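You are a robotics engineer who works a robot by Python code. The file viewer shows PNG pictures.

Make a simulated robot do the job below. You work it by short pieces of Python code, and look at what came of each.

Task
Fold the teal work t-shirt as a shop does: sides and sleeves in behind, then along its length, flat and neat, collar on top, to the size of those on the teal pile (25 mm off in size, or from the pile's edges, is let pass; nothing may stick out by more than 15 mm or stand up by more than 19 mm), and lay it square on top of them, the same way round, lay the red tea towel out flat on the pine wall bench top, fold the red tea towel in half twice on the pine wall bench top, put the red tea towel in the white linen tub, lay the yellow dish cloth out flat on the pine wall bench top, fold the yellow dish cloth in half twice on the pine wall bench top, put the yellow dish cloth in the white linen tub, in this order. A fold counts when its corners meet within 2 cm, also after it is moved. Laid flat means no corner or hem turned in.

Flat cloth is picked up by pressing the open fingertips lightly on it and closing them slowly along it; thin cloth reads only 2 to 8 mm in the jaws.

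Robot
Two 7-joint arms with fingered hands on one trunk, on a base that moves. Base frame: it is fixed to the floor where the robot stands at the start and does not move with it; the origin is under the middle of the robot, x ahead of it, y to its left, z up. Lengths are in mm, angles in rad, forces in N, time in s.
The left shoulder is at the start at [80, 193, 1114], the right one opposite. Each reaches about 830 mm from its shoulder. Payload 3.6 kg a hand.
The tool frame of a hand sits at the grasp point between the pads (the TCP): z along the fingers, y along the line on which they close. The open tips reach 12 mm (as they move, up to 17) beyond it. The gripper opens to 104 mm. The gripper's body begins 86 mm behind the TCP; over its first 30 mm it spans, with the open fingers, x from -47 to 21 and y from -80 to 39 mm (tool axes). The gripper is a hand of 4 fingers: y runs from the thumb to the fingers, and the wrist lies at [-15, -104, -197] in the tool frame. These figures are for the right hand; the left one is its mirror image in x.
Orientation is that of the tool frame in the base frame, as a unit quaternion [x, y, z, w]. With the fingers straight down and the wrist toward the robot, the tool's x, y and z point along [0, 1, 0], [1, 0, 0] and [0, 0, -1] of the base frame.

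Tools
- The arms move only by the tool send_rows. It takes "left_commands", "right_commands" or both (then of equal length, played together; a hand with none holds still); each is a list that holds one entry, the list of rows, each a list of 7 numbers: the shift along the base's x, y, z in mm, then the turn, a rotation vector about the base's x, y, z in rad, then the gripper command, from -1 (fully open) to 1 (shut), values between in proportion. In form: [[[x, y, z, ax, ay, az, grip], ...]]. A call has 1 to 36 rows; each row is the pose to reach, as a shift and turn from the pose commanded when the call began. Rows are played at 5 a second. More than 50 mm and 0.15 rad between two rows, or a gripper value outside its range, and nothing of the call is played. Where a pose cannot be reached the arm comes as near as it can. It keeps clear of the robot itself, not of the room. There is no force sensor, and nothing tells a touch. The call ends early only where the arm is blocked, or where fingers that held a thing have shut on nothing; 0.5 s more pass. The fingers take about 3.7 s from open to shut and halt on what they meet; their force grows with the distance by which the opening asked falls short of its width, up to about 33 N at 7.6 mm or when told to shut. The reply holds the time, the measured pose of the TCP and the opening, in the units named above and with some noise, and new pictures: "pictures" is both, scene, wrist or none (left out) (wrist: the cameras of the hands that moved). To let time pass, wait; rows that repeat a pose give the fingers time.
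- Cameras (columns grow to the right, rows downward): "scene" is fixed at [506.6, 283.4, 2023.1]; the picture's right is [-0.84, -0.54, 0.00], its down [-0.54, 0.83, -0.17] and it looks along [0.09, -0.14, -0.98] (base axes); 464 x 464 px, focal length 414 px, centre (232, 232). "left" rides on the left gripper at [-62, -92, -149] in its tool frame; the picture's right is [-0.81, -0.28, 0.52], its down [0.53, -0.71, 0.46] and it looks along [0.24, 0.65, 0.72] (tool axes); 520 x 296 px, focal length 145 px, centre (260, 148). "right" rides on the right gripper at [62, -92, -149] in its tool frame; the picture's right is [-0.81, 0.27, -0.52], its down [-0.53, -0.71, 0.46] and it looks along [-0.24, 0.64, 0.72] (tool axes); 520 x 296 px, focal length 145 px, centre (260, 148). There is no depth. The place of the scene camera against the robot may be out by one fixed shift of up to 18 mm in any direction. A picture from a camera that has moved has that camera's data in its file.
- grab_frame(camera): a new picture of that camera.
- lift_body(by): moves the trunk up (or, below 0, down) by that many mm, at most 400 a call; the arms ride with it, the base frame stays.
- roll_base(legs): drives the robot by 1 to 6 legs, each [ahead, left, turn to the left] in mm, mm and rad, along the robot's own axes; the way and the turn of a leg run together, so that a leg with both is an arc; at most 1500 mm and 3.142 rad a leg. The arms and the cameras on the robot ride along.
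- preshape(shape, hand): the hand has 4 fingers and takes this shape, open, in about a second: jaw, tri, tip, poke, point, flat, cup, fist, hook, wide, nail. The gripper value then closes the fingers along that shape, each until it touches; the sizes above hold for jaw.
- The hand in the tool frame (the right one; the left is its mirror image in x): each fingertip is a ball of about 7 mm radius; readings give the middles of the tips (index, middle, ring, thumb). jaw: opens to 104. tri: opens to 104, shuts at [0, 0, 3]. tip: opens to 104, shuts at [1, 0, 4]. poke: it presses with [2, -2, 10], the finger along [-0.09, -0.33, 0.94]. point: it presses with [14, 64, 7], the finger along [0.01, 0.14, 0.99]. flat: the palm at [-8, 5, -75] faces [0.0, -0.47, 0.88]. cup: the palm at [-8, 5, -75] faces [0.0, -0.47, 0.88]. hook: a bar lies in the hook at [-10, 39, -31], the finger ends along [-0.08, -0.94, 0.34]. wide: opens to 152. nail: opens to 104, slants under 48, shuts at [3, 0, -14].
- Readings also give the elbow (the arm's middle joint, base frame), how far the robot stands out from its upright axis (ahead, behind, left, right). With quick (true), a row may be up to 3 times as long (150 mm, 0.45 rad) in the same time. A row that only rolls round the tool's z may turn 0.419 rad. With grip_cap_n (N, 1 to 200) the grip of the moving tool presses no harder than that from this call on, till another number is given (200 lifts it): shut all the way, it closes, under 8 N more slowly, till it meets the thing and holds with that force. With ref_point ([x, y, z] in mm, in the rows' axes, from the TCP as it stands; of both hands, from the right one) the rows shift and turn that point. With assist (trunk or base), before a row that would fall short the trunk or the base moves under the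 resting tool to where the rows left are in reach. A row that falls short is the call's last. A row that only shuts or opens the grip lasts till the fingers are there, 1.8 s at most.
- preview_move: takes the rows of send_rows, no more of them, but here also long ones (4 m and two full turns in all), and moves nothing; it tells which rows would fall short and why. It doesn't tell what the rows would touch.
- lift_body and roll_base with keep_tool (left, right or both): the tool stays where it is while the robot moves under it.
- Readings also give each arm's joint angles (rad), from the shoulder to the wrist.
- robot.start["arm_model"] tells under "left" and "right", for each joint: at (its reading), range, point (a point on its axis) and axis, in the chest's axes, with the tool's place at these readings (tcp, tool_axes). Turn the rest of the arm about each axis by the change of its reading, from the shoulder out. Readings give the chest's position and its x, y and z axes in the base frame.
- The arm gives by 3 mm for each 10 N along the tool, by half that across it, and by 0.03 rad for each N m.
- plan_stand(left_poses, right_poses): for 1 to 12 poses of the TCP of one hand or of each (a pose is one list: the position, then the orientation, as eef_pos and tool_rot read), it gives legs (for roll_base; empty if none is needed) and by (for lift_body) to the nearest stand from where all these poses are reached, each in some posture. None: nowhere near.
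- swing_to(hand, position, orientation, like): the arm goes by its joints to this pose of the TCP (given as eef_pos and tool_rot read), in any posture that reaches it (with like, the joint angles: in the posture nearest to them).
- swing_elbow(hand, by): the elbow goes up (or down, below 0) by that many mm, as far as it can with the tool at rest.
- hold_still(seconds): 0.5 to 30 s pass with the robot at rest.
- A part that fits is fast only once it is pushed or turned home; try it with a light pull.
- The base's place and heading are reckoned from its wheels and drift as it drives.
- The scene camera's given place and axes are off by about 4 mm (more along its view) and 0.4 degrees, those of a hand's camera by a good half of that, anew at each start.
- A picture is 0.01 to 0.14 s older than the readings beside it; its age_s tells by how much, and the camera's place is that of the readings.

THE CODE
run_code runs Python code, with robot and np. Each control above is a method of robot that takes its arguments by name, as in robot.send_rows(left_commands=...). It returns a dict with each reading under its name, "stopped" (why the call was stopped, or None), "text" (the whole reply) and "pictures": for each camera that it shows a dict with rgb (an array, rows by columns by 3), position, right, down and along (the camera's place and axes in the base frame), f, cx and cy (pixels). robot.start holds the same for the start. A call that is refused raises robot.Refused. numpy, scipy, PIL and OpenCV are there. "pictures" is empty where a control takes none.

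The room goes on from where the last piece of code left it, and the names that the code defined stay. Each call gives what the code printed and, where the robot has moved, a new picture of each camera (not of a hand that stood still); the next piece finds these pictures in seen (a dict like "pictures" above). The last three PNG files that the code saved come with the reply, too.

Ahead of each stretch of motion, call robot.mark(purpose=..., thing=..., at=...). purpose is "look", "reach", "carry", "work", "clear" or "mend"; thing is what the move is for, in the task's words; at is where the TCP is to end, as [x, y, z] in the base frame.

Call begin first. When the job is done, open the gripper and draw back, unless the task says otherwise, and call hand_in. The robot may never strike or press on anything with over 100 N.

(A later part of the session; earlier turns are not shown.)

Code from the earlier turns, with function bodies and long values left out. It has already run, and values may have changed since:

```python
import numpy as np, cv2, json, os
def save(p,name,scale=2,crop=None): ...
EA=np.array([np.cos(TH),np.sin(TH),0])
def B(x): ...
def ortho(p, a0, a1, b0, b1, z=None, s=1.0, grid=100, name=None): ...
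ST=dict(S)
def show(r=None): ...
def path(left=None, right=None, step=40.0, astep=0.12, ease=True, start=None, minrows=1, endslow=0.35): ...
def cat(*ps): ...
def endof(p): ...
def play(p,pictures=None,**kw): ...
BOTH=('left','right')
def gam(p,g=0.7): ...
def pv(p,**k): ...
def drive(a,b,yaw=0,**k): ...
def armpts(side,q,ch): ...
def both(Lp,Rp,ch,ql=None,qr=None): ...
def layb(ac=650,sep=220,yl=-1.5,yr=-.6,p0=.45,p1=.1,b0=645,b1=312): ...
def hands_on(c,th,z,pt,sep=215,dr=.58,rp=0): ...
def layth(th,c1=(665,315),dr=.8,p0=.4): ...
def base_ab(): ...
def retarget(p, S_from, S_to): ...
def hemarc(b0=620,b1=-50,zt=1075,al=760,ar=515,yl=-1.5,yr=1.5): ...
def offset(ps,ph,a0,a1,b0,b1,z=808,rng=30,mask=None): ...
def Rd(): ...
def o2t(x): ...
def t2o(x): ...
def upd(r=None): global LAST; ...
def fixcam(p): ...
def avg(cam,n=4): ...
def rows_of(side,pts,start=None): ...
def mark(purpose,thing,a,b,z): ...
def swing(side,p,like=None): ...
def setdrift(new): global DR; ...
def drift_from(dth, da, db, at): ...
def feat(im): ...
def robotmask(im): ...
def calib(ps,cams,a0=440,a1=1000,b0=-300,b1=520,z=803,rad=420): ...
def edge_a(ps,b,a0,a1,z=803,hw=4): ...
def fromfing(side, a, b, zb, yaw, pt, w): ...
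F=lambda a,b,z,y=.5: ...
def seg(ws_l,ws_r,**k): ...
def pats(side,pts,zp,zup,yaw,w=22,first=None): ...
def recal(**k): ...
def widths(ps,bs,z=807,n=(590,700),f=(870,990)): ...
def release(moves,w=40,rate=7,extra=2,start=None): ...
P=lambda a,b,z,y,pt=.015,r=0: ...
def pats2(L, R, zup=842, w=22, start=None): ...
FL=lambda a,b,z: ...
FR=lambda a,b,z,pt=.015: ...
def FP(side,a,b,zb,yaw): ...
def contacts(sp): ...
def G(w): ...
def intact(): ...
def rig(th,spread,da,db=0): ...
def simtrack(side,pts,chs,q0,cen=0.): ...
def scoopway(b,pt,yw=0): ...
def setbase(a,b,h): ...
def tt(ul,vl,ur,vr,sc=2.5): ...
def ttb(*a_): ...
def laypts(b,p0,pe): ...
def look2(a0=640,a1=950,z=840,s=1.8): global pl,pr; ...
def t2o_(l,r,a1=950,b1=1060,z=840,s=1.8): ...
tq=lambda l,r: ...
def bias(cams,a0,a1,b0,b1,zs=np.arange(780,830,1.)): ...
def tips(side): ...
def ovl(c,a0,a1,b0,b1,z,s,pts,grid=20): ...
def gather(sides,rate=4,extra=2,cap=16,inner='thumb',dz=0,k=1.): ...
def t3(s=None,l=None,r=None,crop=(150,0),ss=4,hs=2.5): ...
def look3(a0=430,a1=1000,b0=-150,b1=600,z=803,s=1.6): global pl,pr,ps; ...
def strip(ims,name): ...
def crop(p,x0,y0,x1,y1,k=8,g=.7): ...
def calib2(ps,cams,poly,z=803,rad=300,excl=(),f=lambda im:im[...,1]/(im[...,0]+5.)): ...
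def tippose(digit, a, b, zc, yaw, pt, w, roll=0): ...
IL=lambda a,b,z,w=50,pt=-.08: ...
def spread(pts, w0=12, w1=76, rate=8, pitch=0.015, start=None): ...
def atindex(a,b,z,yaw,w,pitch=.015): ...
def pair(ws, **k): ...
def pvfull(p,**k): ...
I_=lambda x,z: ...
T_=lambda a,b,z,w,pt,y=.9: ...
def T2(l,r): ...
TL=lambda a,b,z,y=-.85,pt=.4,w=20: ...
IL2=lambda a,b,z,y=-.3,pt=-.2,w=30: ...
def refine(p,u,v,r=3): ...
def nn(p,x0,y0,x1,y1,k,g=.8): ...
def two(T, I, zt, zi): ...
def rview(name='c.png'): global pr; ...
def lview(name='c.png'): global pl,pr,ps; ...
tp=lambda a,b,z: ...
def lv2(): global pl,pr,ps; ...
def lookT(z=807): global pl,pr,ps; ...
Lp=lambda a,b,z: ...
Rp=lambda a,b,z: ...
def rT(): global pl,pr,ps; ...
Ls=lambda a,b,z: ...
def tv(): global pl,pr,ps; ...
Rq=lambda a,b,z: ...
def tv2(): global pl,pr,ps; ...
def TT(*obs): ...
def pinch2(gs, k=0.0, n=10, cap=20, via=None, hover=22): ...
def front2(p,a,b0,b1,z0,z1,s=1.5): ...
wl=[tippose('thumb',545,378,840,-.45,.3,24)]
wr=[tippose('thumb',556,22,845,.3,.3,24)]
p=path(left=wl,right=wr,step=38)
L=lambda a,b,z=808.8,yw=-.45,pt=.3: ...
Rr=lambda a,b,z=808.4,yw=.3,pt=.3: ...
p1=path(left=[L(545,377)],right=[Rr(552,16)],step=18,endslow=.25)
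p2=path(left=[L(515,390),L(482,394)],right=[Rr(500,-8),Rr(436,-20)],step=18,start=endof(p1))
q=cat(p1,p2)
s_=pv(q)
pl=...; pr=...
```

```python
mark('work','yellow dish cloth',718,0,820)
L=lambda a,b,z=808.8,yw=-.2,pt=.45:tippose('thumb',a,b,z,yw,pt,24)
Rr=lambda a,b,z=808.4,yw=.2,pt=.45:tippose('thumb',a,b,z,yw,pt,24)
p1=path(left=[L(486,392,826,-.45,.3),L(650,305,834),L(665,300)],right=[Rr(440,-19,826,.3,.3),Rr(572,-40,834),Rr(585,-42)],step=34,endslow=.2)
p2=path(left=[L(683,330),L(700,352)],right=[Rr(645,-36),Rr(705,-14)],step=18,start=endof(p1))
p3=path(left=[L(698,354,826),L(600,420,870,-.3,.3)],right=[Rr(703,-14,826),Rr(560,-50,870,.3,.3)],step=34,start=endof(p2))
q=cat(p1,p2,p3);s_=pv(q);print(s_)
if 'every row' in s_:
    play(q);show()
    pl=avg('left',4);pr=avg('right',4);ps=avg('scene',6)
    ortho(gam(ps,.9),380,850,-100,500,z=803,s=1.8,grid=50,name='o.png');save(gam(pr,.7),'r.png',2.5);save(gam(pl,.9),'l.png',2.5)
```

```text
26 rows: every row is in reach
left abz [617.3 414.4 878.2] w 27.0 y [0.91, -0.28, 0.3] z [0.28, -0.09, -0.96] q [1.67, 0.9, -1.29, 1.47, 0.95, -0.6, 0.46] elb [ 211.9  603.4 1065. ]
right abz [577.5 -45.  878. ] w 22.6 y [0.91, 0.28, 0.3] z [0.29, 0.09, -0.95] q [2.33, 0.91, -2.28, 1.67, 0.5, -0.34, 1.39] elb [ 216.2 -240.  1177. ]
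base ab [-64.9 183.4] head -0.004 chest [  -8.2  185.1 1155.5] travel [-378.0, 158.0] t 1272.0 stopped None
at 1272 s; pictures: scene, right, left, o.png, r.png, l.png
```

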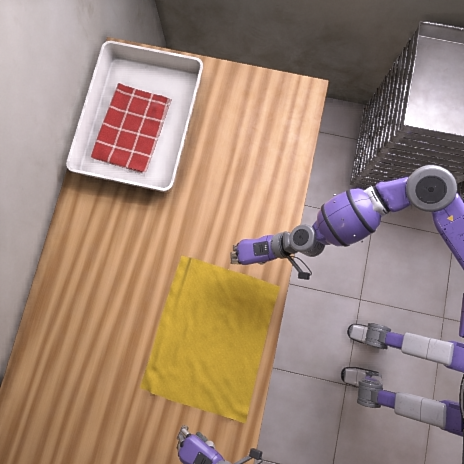

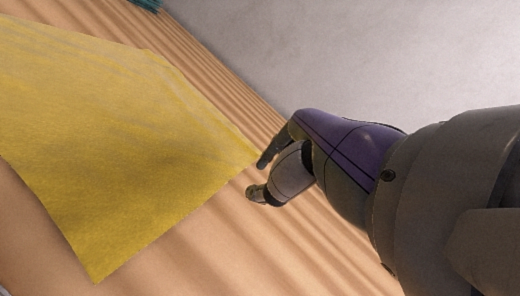

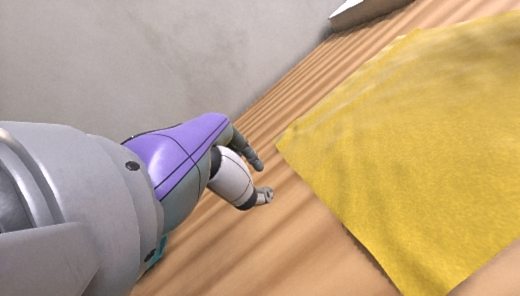

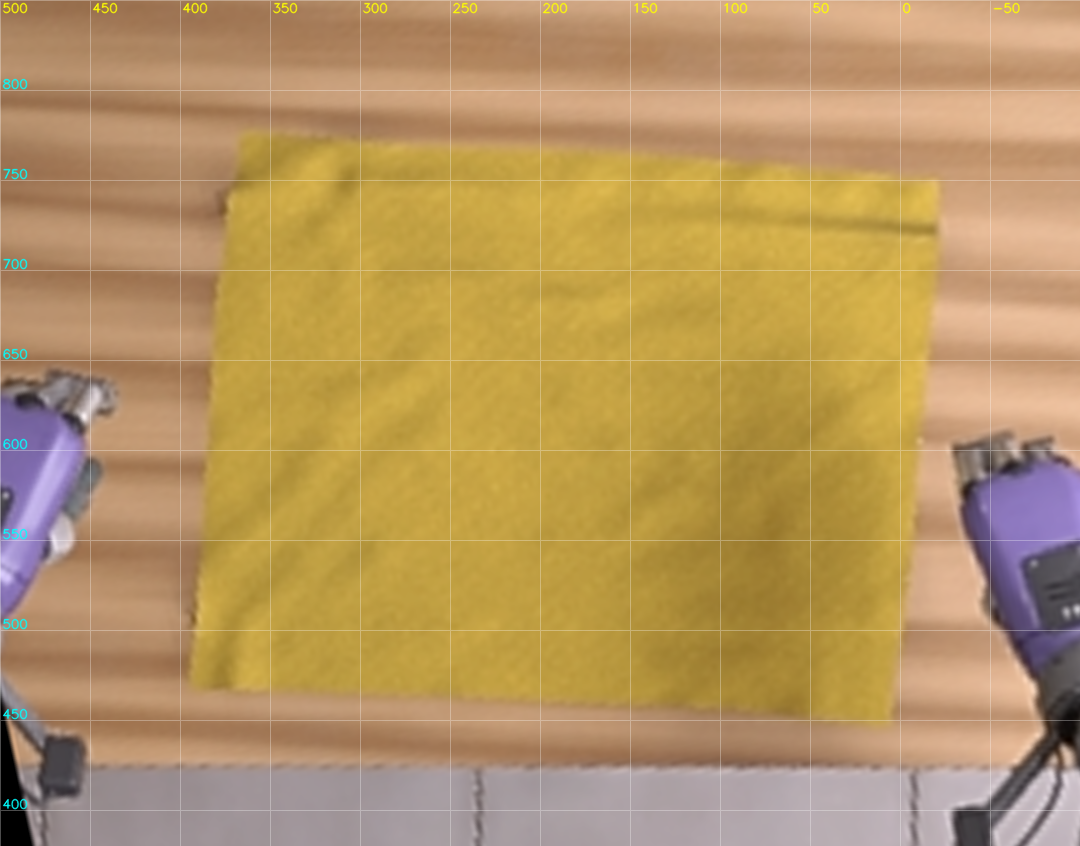

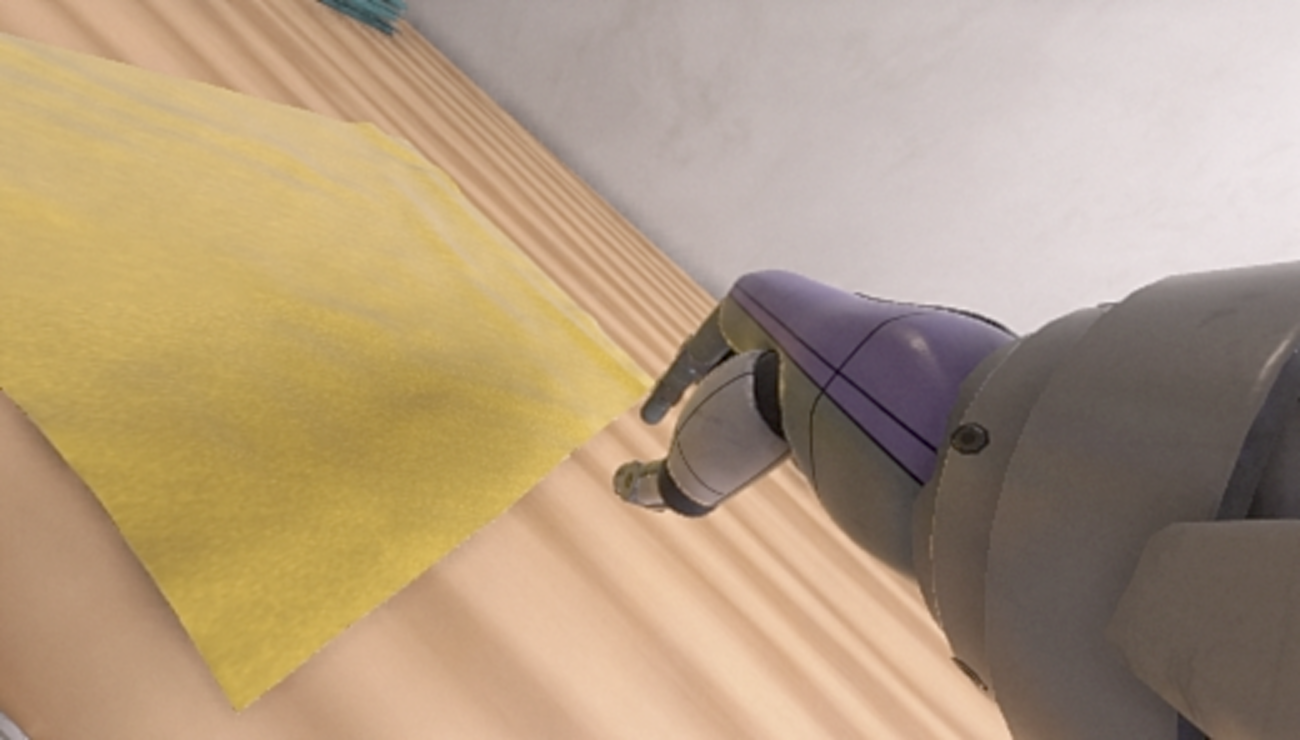

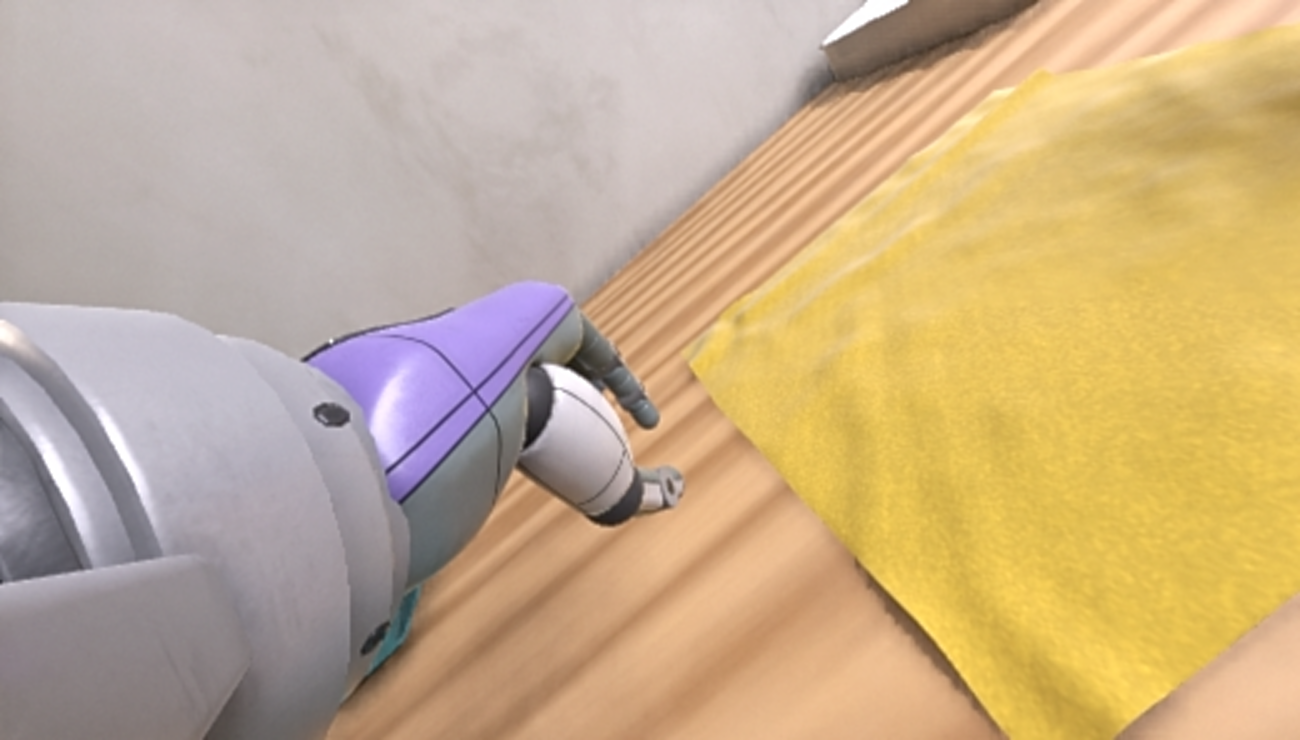

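```python
upd(robot.hold_still(seconds=1.0))
pl=avg('left',8);pr=avg('right',8);ps=avg('scene',8)
strip([nn(pr,135,40,275,185,6,.7),nn(pl,360,15,440,75,10,.9)],'a.png')
strip([ortho(gam(ps,.9),680,790,-50,150,z=803,s=4,grid=0),ortho(gam(pr,.7),680,790,-50,150,z=802,s=4,grid=20)],'b.png')
strip([ortho(gam(pl,.9),410,800,250,430,z=802,s=2.5,grid=20),ortho(gam(pr,.7),410,800,-60,140,z=802,s=2.5,grid=20)],'o.png')
```

```text
at 1273 s; pictures: scene, a.png, b.png, o.png
```

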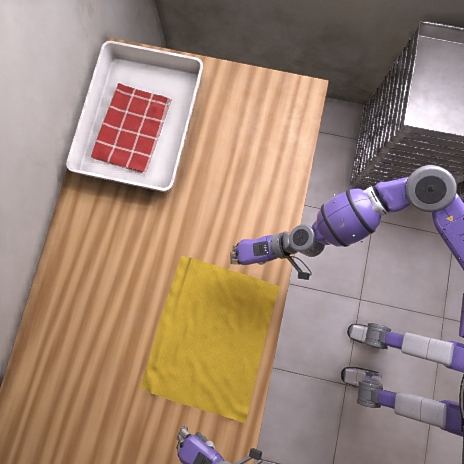

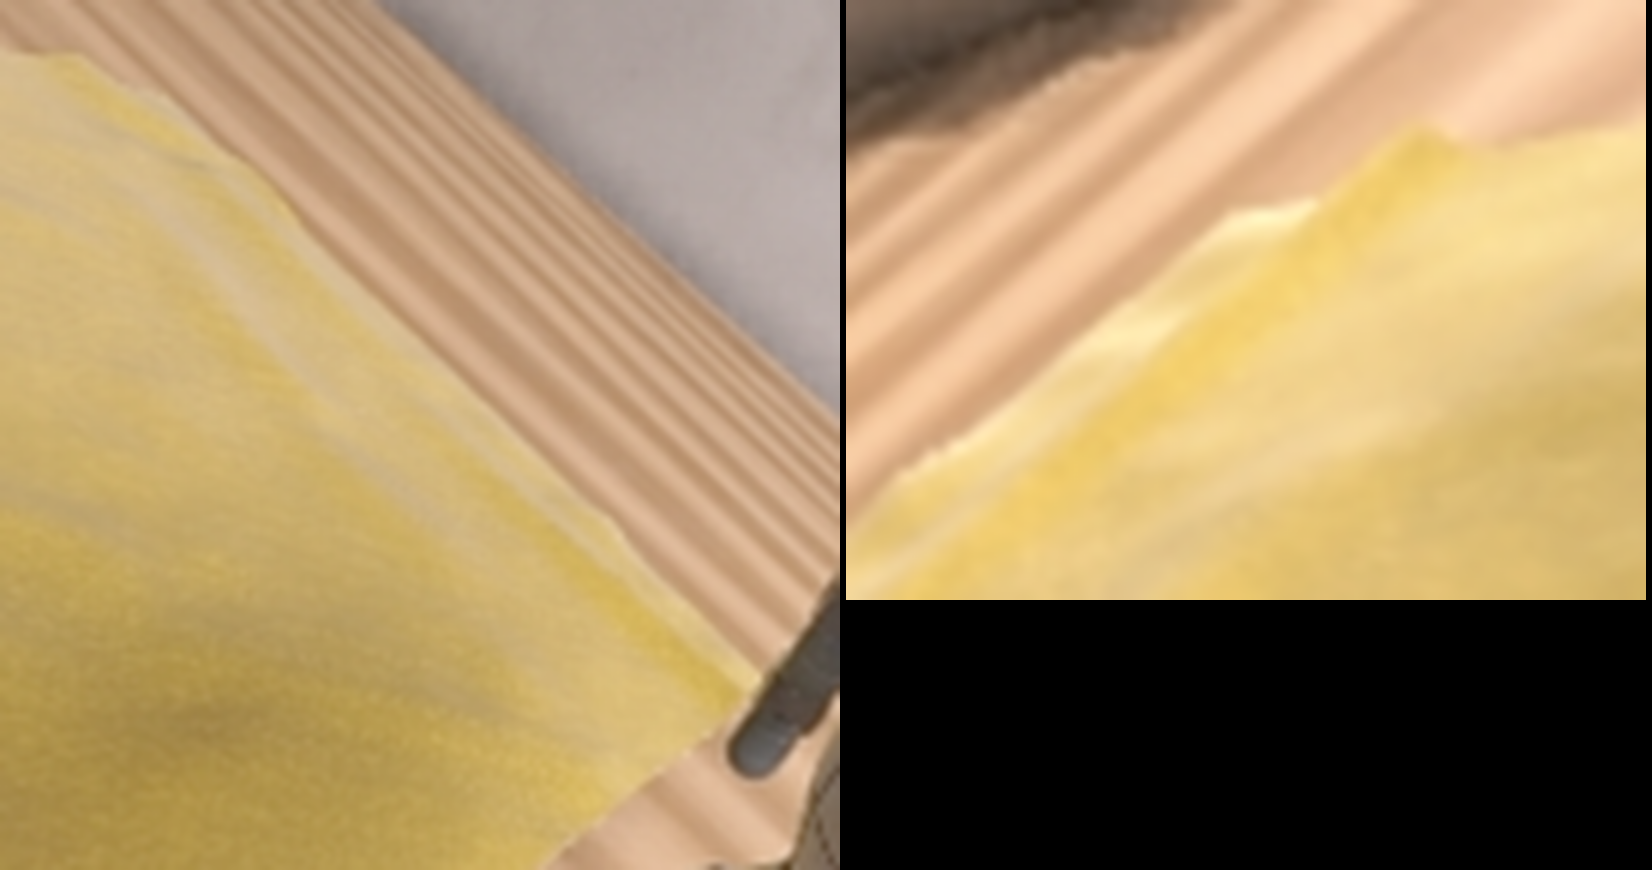

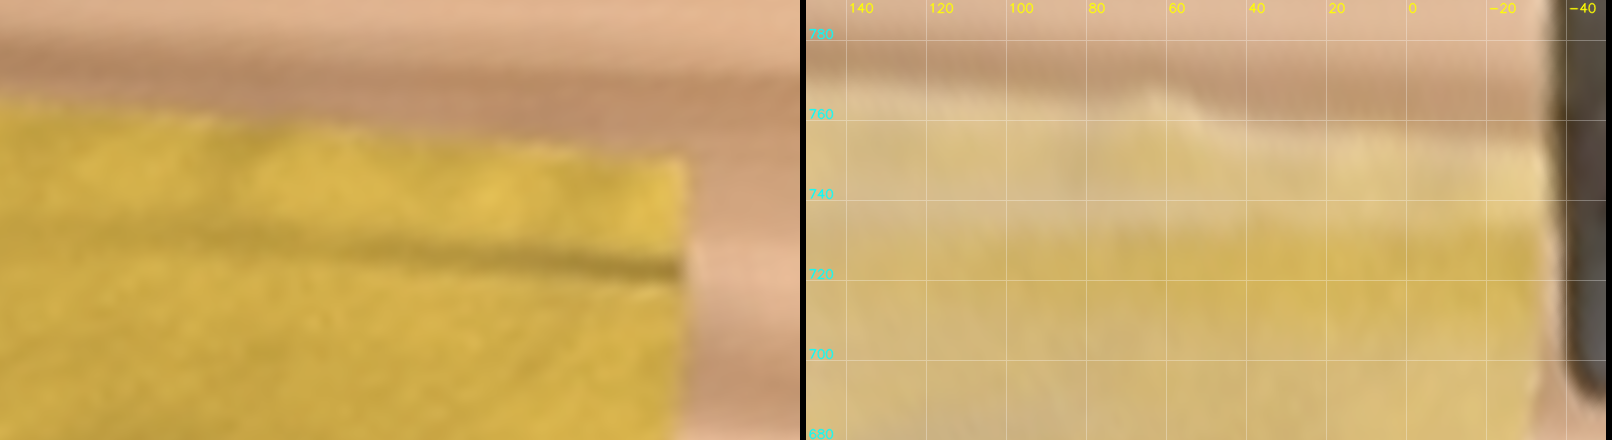

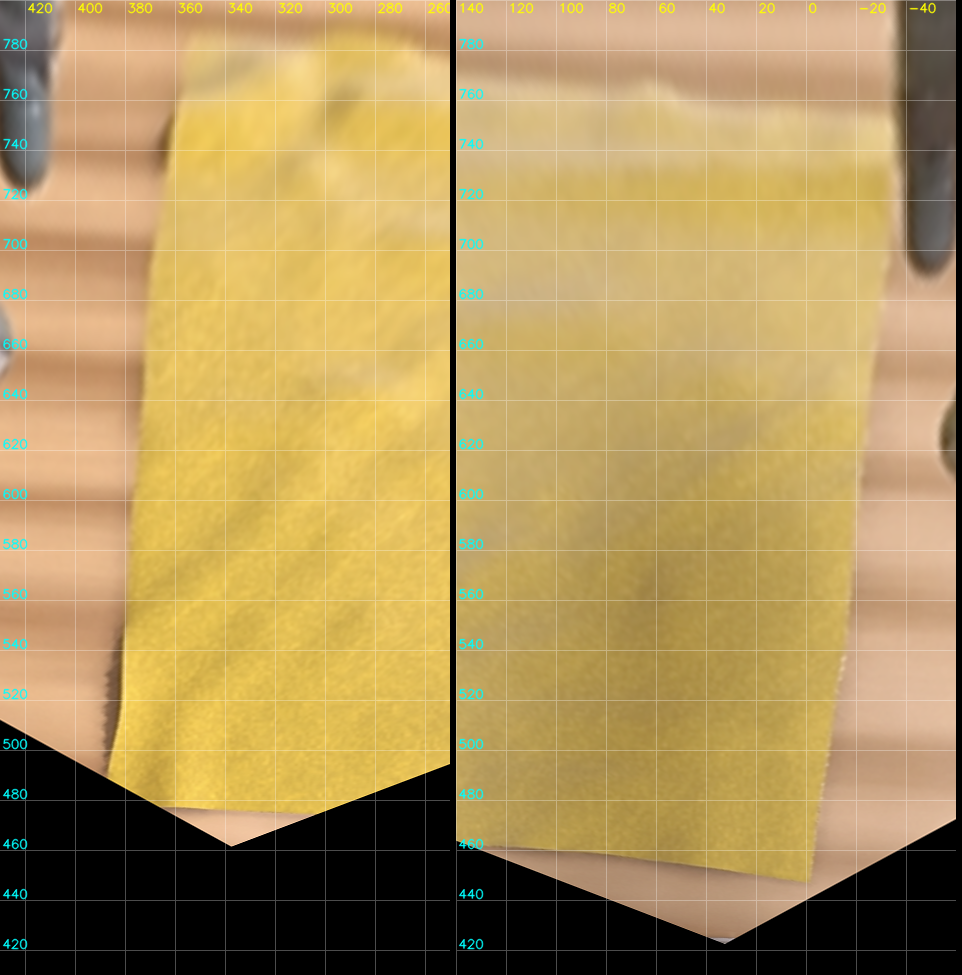

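```python
ae=lambda b:426+.027*(b-90)
L=lambda a,b,z=808.8,yw=-.2,pt=.35:tippose('thumb',a,b,z,yw,pt,24)
Rr=lambda a,b,z=808.4,yw=.2,pt=.35:tippose('thumb',a,b,z,yw,pt,24)
def edge(a,b,z,yw,pt=.9,w=40):return tippose('index',a,b,z,yw,pt,w)
p1=path(left=[L(530,372,832),L(524,366)],right=[Rr(498,8,832),Rr(492,14)],step=34,endslow=.2)
p2=path(left=[L(452,368)],right=[Rr(442,13)],step=18,start=endof(p1))
p3=path(left=[L(450,368,824),edge(440,372,850,-.15,.65,40),edge(400,374,824,-.1)],right=[Rr(440,13,824),edge(430,14,850,.15,.65,40),edge(390,16,824,.1)],step=30,start=endof(p2))
q=cat(p1,p2,p3);s_=pv(q);print(s_)
if 'every row' in s_:
    mark('work','yellow dish cloth',470,364,818);play(cat(p1,p2));mark('reach','yellow dish cloth',*endof(p3)['left'][:3]);play(p3);show()
    pl=avg('left',4);pr=avg('right',4);ps=avg('scene',6)
    ortho(gam(ps,.9),330,780,-80,480,z=803,s=1.8,grid=50,name='o.png');save(gam(pr,.7),'r.png',2.5);save(gam(pl,.9),'l.png',2.5)
```

```text
19 rows: every row is in reach
left abz [380.8 375.9 805.6] w 39.8 y [0.62, -0.06, 0.78] z [0.78, -0.08, -0.62] q [0.62, 1.08, -1.12, 2.15, -1.23, -1.06, 1.99] elb [ 39.5 640.1 976. ]
right abz [371.   14.3 805.6] w 36.7 y [0.62, 0.06, 0.78] z [0.78, 0.08, -0.62] q [1.45, 1.0, -2.13, 2.17, -1.08, -1.51, 2.12] elb [ 150.8 -257.  1017. ]
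base ab [-64.9 183.4] head -0.004 chest [  -8.1  185.2 1154. ] travel [-378.0, 158.0] t 1277.9 stopped None
at 1278 s; pictures: scene, right, left, o.png, r.png, l.png
```

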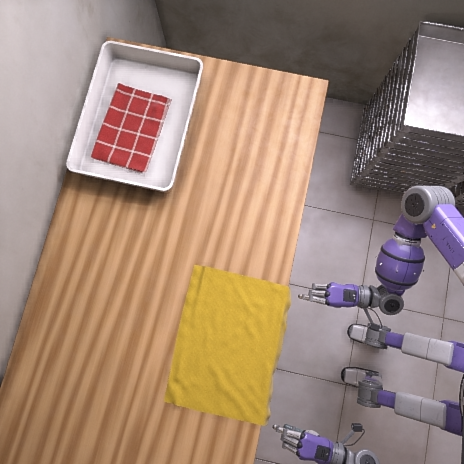

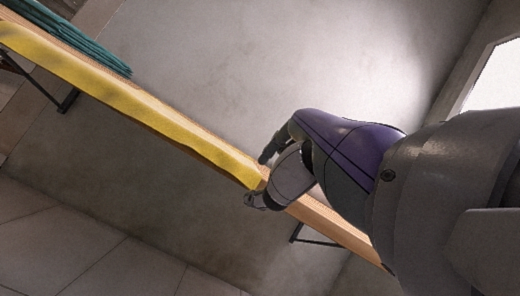

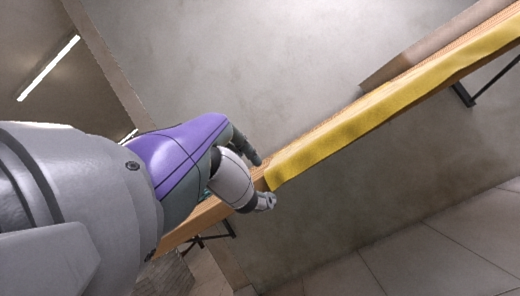

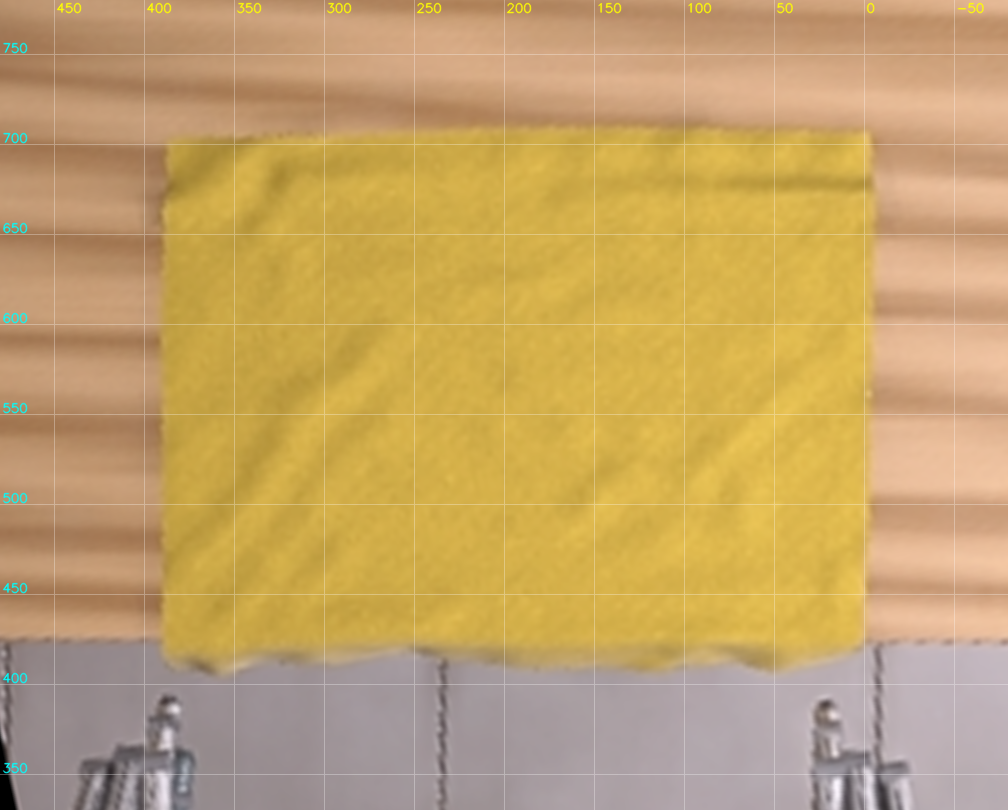

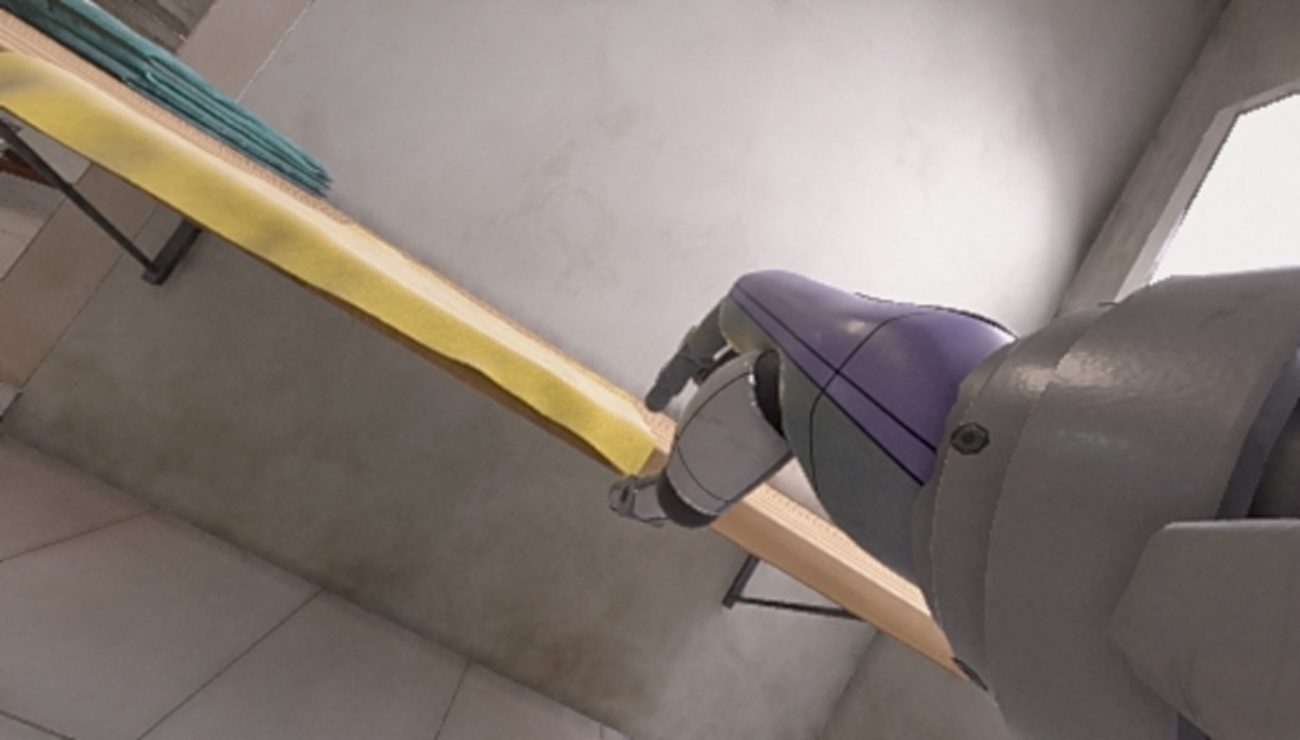

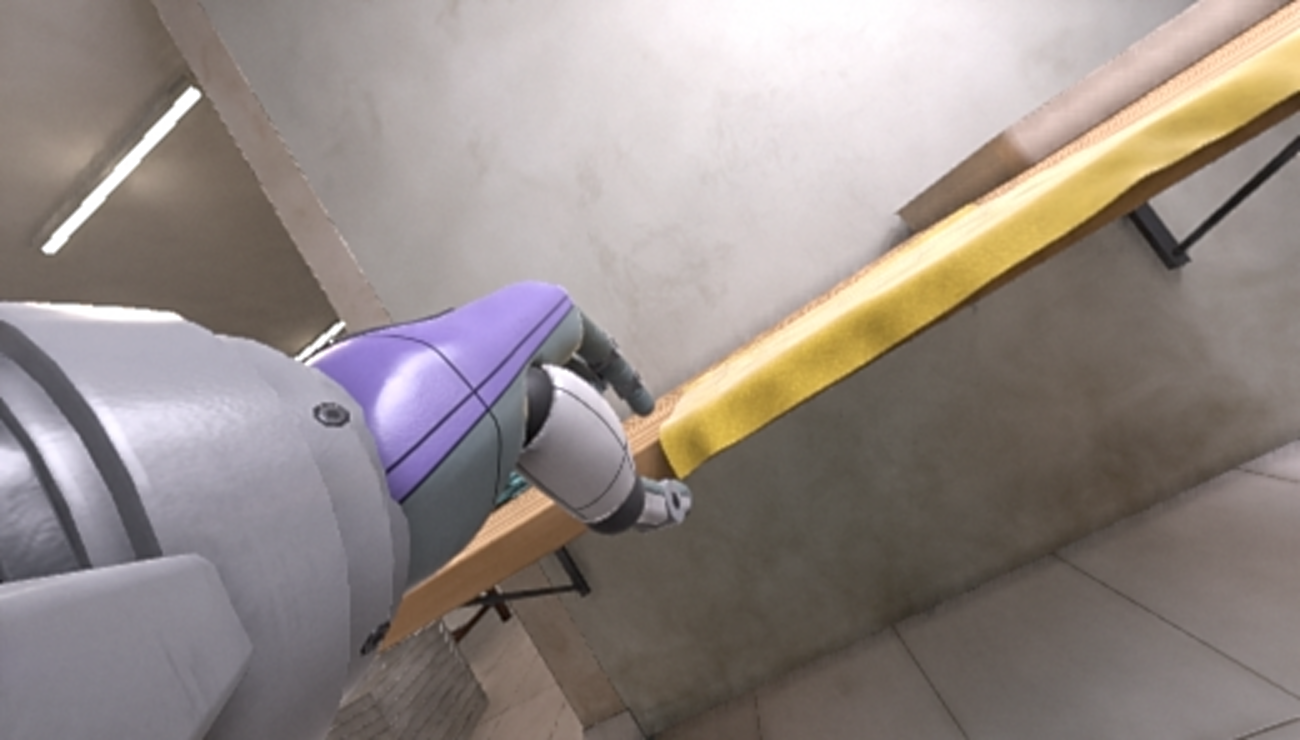

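```python
def ona(p,u,v,a):
    d=p['along']+(u-p['cx'])/p['f']*p['right']+(v-p['cy'])/p['f']*p['down'];o=p['position']
    t=(a-o@EA)/(d@EA);return B(o+t*d).round(1)
print(ona(pl,680/2.5,478/2.5,422),ona(pl,661/2.5,428/2.5,432),ona(pr,635/2.5,475/2.5,416),ona(pr,655/2.5,440/2.5,423))
def side2(b,yw,e,T,I):
    # pose from thumb and index ball centres, given as (a-e,z), in the upright plane at yaw yw
    d=np.subtract(I,T);Lw=np.hypot(*d);return tippose('index',e+I[0],b,I[1],yw,float(np.arctan2(d[1],d[0])+.9/Lw),max(Lw-14,0))
def edgeflow(b,yw,zc):
    e=ae(b);S=lambda T,I:side2(b,yw,e,T,I)
    a=[S((-36,786),(1,zc+12)),S((-38,779),(2,zc))]
    d=[S((-15,779),(25,zc))]
    c=[S((-9.5,786),(25,zc)),S((-9,788),(18,zc)),S((-9,789),(12,zc)),S((-10,790),(6,zc)),S((-11,792),(1,zc+.5)),S((-12,795),(-3,zc+1.5)),S((-12,798.5),(-4,zc+2))]
    return a,d,c
al,dl,cl=edgeflow(364,-.1,808.6);ar,dr,cr=edgeflow(10,.1,807.7)
p1=path(left=al,right=ar,step=22,endslow=.3);p2=path(left=dl,right=dr,step=10,start=endof(p1))
p3=path(left=cl,right=cr,step=6,astep=.07,start=endof(p2),ease=False)
p3={s:np.vstack([v,v[-1:],v[-1:]]) for s,v in p3.items()}
for s in BOTH:p3[s][-3:,6]=0
print(np.round(p3['left'],2));q=cat(p1,p2,p3);print(pv(q))
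```

```text
[422.  384.7 771.7] [432.  379.9 802.9] [416.   -3.8 777.5] [423.   -4.6 802. ]
[[439.7 365.8 800.6  -0.1   0.6   0.   25.6]
 [436.7 365.5 801.2  -0.1   0.7   0.   20.4]
 [434.5 365.3 801.5  -0.1   0.7   0.   16.7]
 [432.5 365.2 801.6  -0.1   0.8   0.   13.9]
 [430.3 365.1 801.8  -0.1   0.9   0.   11.5]
 [428.2 364.9 802.1  -0.1   0.9   0.    9.2]
 [426.1 364.8 802.9  -0.1   1.    0.    7. ]
 [424.2 364.8 803.8  -0.1   1.1   0.    5. ]
 [423.  364.6 806.8  -0.1   1.1   0.    0. ]
 [423.  364.6 806.8  -0.1   1.1   0.    0. ]
 [423.  364.6 806.8  -0.1   1.1   0.    0. ]]
20 rows: every row is in reach
at 1278 s; pictures: scene
```

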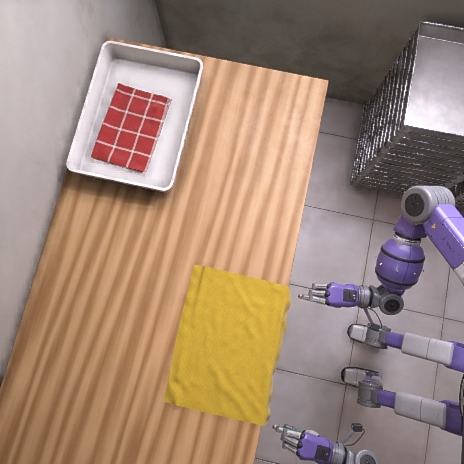

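```python
def byw(ps_,dw=4.2):
    ps_=np.array(ps_,float);w=ps_[:,6];n=int(np.ceil(w[0]/dw));ws=np.linspace(w[0],0,n+1)[1:]
    o=np.array([[np.interp(-x,-w,ps_[:,k]) for k in range(7)] for x in ws]);o[:,6]=ws;return o
def edgeflow(b,yw,zc,back):
    e=ae(b);S=lambda T,I:side2(b,yw,e,T,I);i1=1+back
    w0=np.hypot(i1+9.5,zc-786)
    T0=lambda I:(I[0]-w0*np.cos(.62),I[1]-w0*np.sin(.62))
    a=[S(T0((0,zc+12)),(0,zc+12)),S(T0((1,zc)),(1,zc))]
    d=[S(T0((i1-4,zc)),(i1-4,zc)),S((-9.5,786),(i1,zc))]
    c=[S((-9.5,786),(i1,zc)),S((-9,788),(18,zc)),S((-9,789),(12,zc)),S((-10,790),(6,zc)),S((-11,792),(1,zc+.5)),S((-12,795),(-3,zc+1.5)),S((-12,798.6),(-4,zc+1.5))]
    c=np.array(c);c[-1,6]=0
    return a,d,c
al,dl,cl=edgeflow(364,-.1,808.6,26);ar,dr,cr=edgeflow(13,.1,807.7,23)
p1=path(left=al,right=ar,step=20,endslow=.3);p2=path(left=dl,right=dr,step=10,start=endof(p1))
q=cat(p1,p2);s_=pv(q);print(s_,np.round(endof(q)['left'],2))
if 'every row' in s_:
    mark('reach','yellow dish cloth',*cl[-1][:3]);play(q,grip_cap_n=20);show();print(tips('left'),tips('right'))
    pl=avg('left',3);pr=avg('right',3)
    strip([nn(pl,220,120,340,230,7,.9),nn(pr,180,120,300,230,7,.6)],'a.png')
```

```text
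10 rows: every row is in reach [441.1 365.9 800.4  -0.1   0.6   0.   28.9]
left abz [441.2 366.2 800.8] w 28.1 y [0.84, -0.08, 0.54] z [0.54, -0.06, -0.84] q [0.89, 1.03, -1.07, 2.15, -0.47, -0.92, 1.53] elb [ 89.2 632.3 980. ]
right abz [429.9  11.3 799.9] w 25.5 y [0.82, 0.08, 0.57] z [0.56, 0.06, -0.82] q [1.66, 1.02, -2.03, 2.17, -0.56, -1.18, 1.98] elb [ 170.4 -261.1 1056. ]
base ab [-64.9 183.4] head -0.004 chest [  -8.4  185.1 1154.7] travel [-378.0, 158.0] t 1280.3 stopped None
[[460.2, 364.9, 808.8], [424.7, 368.7, 786.9]] [[449.2, 13.1, 808.5], [414.9, 9.8, 785.7]]
at 1280 s; pictures: scene, right, left, a.png
```

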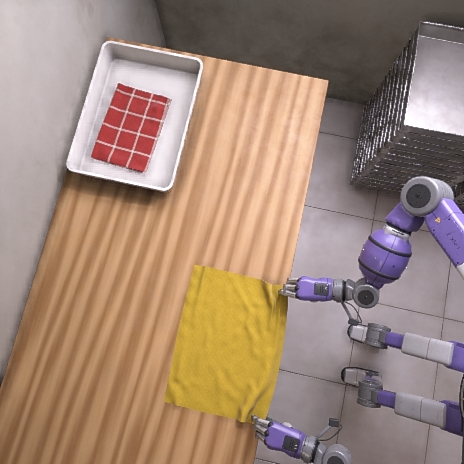

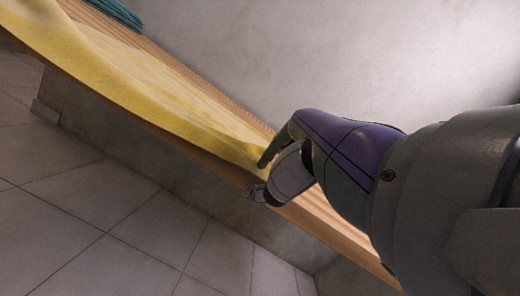

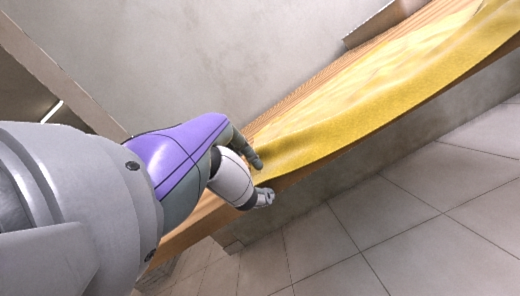

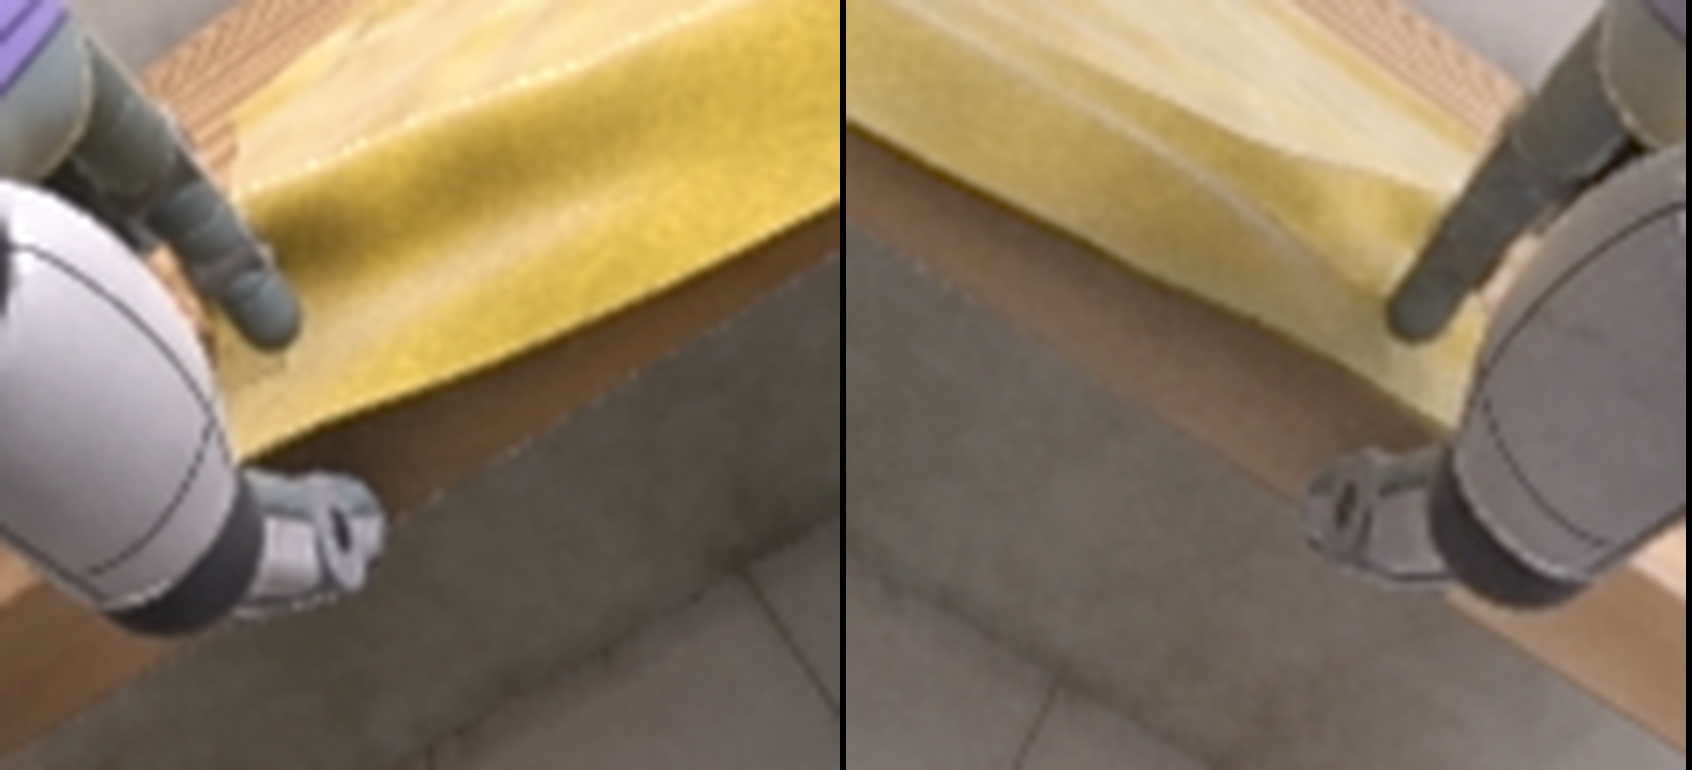

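```python
def byw(ps_,n):
    ps_=np.array(ps_,float);w=ps_[:,6];ws=np.linspace(w[0],0,n+1)[1:]
    o=np.array([[np.interp(-x,-w,ps_[:,k]) for k in range(7)] for x in ws]);o[:,6]=ws;return np.vstack([o,o[-1:],o[-1:]])
p3=dict(left=byw(cl,8),right=byw(cr,8));print(np.round(p3['right'],2));s_=pv(p3);print(s_)
if 'every row' in s_:
    play(p3,grip_cap_n=20);show();print(ST['left_fingertips'],ST['right_fingertips'])
    pl=avg('left',3);pr=avg('right',3);ps=avg('scene',4)
    strip([nn(pl,220,120,340,230,7,.9),nn(pr,180,120,300,230,7,.6)],'a.png');ortho(gam(ps,.9),350,740,-50,440,z=803,s=2.2,grid=50,name='o.png')
```

```text
[[428.5  11.4 800.4   0.1   0.6   0.   22.7]
 [427.1  11.5 800.9   0.1   0.7   0.   19.4]
 [425.   11.7 801.    0.1   0.7   0.   16.2]
 [422.7  11.8 801.3   0.1   0.8   0.   13. ]
 [419.8  12.  801.5   0.1   0.9   0.    9.7]
 [416.9  12.2 802.4   0.1   1.    0.    6.5]
 [414.3  12.3 804.1   0.1   1.1   0.    3.2]
 [413.4  12.3 806.    0.1   1.    0.    0. ]
 [413.4  12.3 806.    0.1   1.    0.    0. ]
 [413.4  12.3 806.    0.1   1.    0.    0. ]]
10 rows: every row is in reach
left abz [423.2 364.4 806.7] w 5.5 y [0.51, -0.05, 0.86] z [0.85, -0.09, -0.52] q [0.65, 0.94, -1.05, 1.98, -1.38, -1.0, 2.08] elb [ 50.4 614.5 943. ]
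right abz [413.7  12.6 805.9] w 11.2 y [0.55, 0.05, 0.84] z [0.83, 0.08, -0.55] q [1.46, 0.94, -2.08, 2.02, -1.1, -1.48, 2.2] elb [ 164.3 -245.  1012. ]
base ab [-64.9 183.4] head -0.004 chest [  -8.3  185.2 1154.6] travel [-378.0, 158.0] t 1282.8 stopped None
[[-2.0, 6.1, 2.8], [7.8, -3.3, -58.0], [25.5, -4.1, -65.7], [3.7, -2.1, 0.0]] [[3.0, 9.3, 3.4], [-7.2, -2.1, -59.3], [-25.2, -4.5, -66.0], [2.5, -3.6, 0.1]]
at 1283 s; pictures: scene, right, left, a.png, o.png
```

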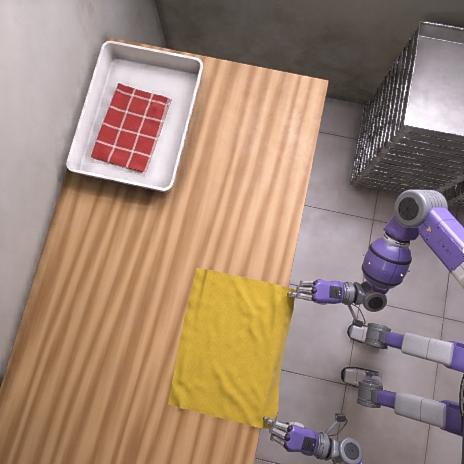

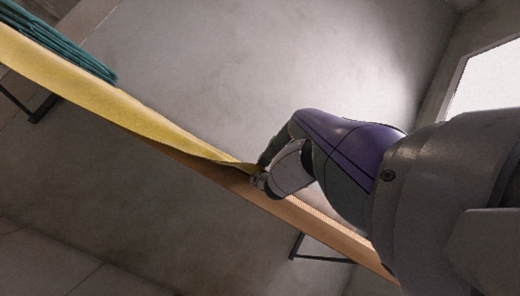

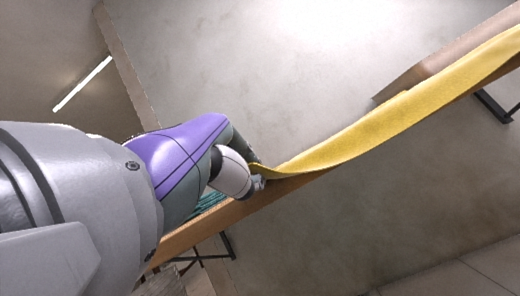

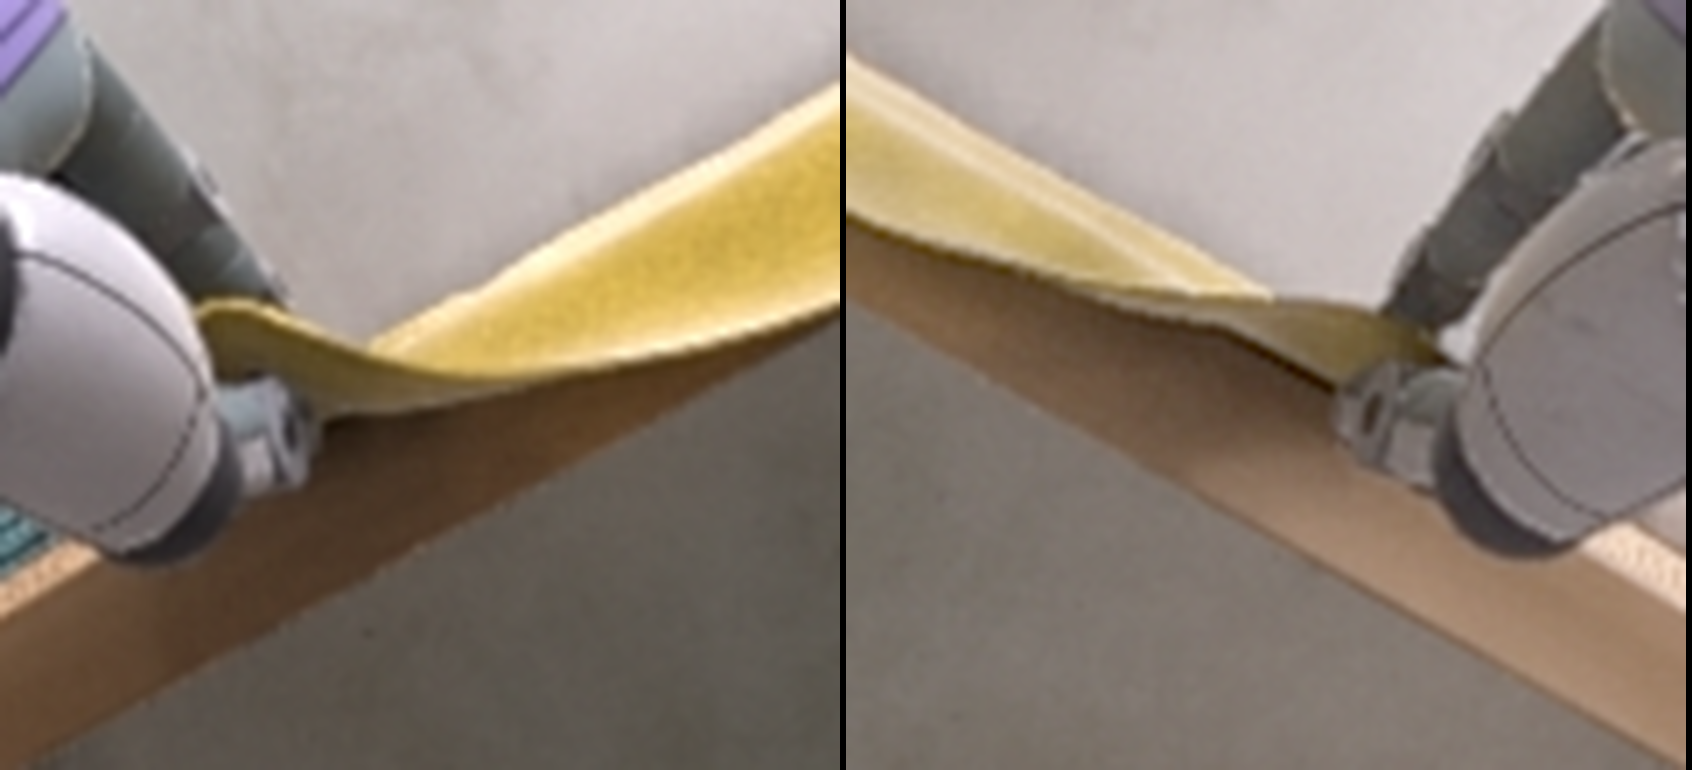

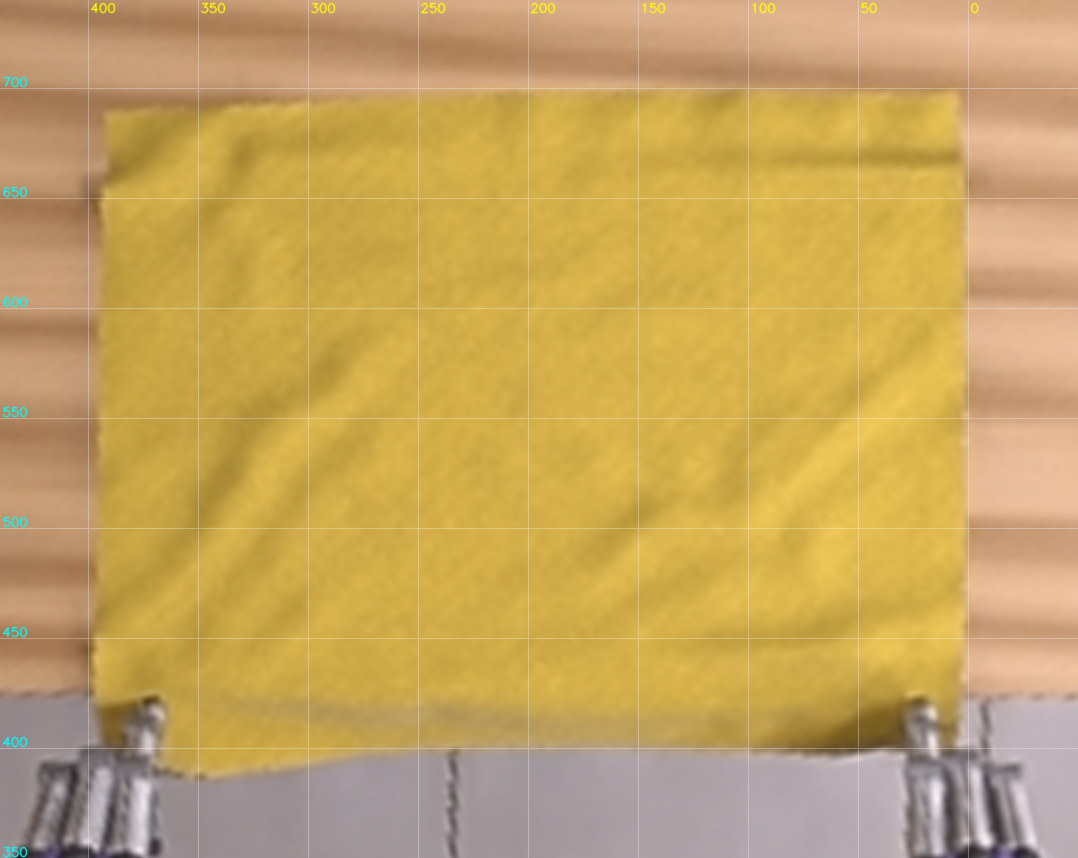

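```python
mark('work','yellow dish cloth',455,12,1112)
p=path(left=[dict(a=421,z=825),dict(a=460,z=920,pitch=.8),dict(a=485,z=1040,pitch=.55),dict(a=465,z=1112,pitch=.4)],
       right=[dict(a=411,z=825),dict(a=450,z=920,pitch=.8),dict(a=475,z=1040,pitch=.55),dict(a=455,z=1112,pitch=.4)],step=36)
s_=pv(p);print(s_)
if 'every row' in s_:
    play(p);show();print(ST['left_fingertips'],ST['right_fingertips'])
    pl=avg('left',3);pr=avg('right',3);ps=avg('scene',4)
    save(gam(pr,.7),'r.png',2);save(gam(pl,.9),'l.png',2);ortho(gam(ps,.9),350,740,-80,470,z=803,s=1.8,grid=50,name='o.png')
```

```text
11 rows: every row is in reach
left abz [ 464.9  364.5 1112.1] w 5.5 y [0.92, -0.09, 0.39] z [0.39, -0.04, -0.92] q [1.78, 0.99, -0.77, 2.28, 0.87, -1.53, 0.94] elb [ 196.1  626.1 1105. ]
right abz [ 455.1   12.5 1112.2] w 10.4 y [0.92, 0.09, 0.39] z [0.39, 0.04, -0.92] q [2.54, 1.12, -1.65, 2.31, 0.98, -1.22, 1.22] elb [ 155.2 -275.8 1212. ]
base ab [-64.9 183.4] head -0.004 chest [  -8.   185.1 1153.8] travel [-378.0, 158.0] t 1285.7 stopped None
[[-2.8, 5.6, 2.7], [7.8, -3.3, -58.0], [25.5, -4.1, -65.7], [3.2, -1.5, 0.0]] [[0.9, 9.6, 2.4], [-7.2, -2.1, -59.3], [-25.2, -4.5, -66.0], [0.8, -4.4, 0.4]]
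at 1286 s; pictures: scene, right, left, r.png, l.png, o.png
```

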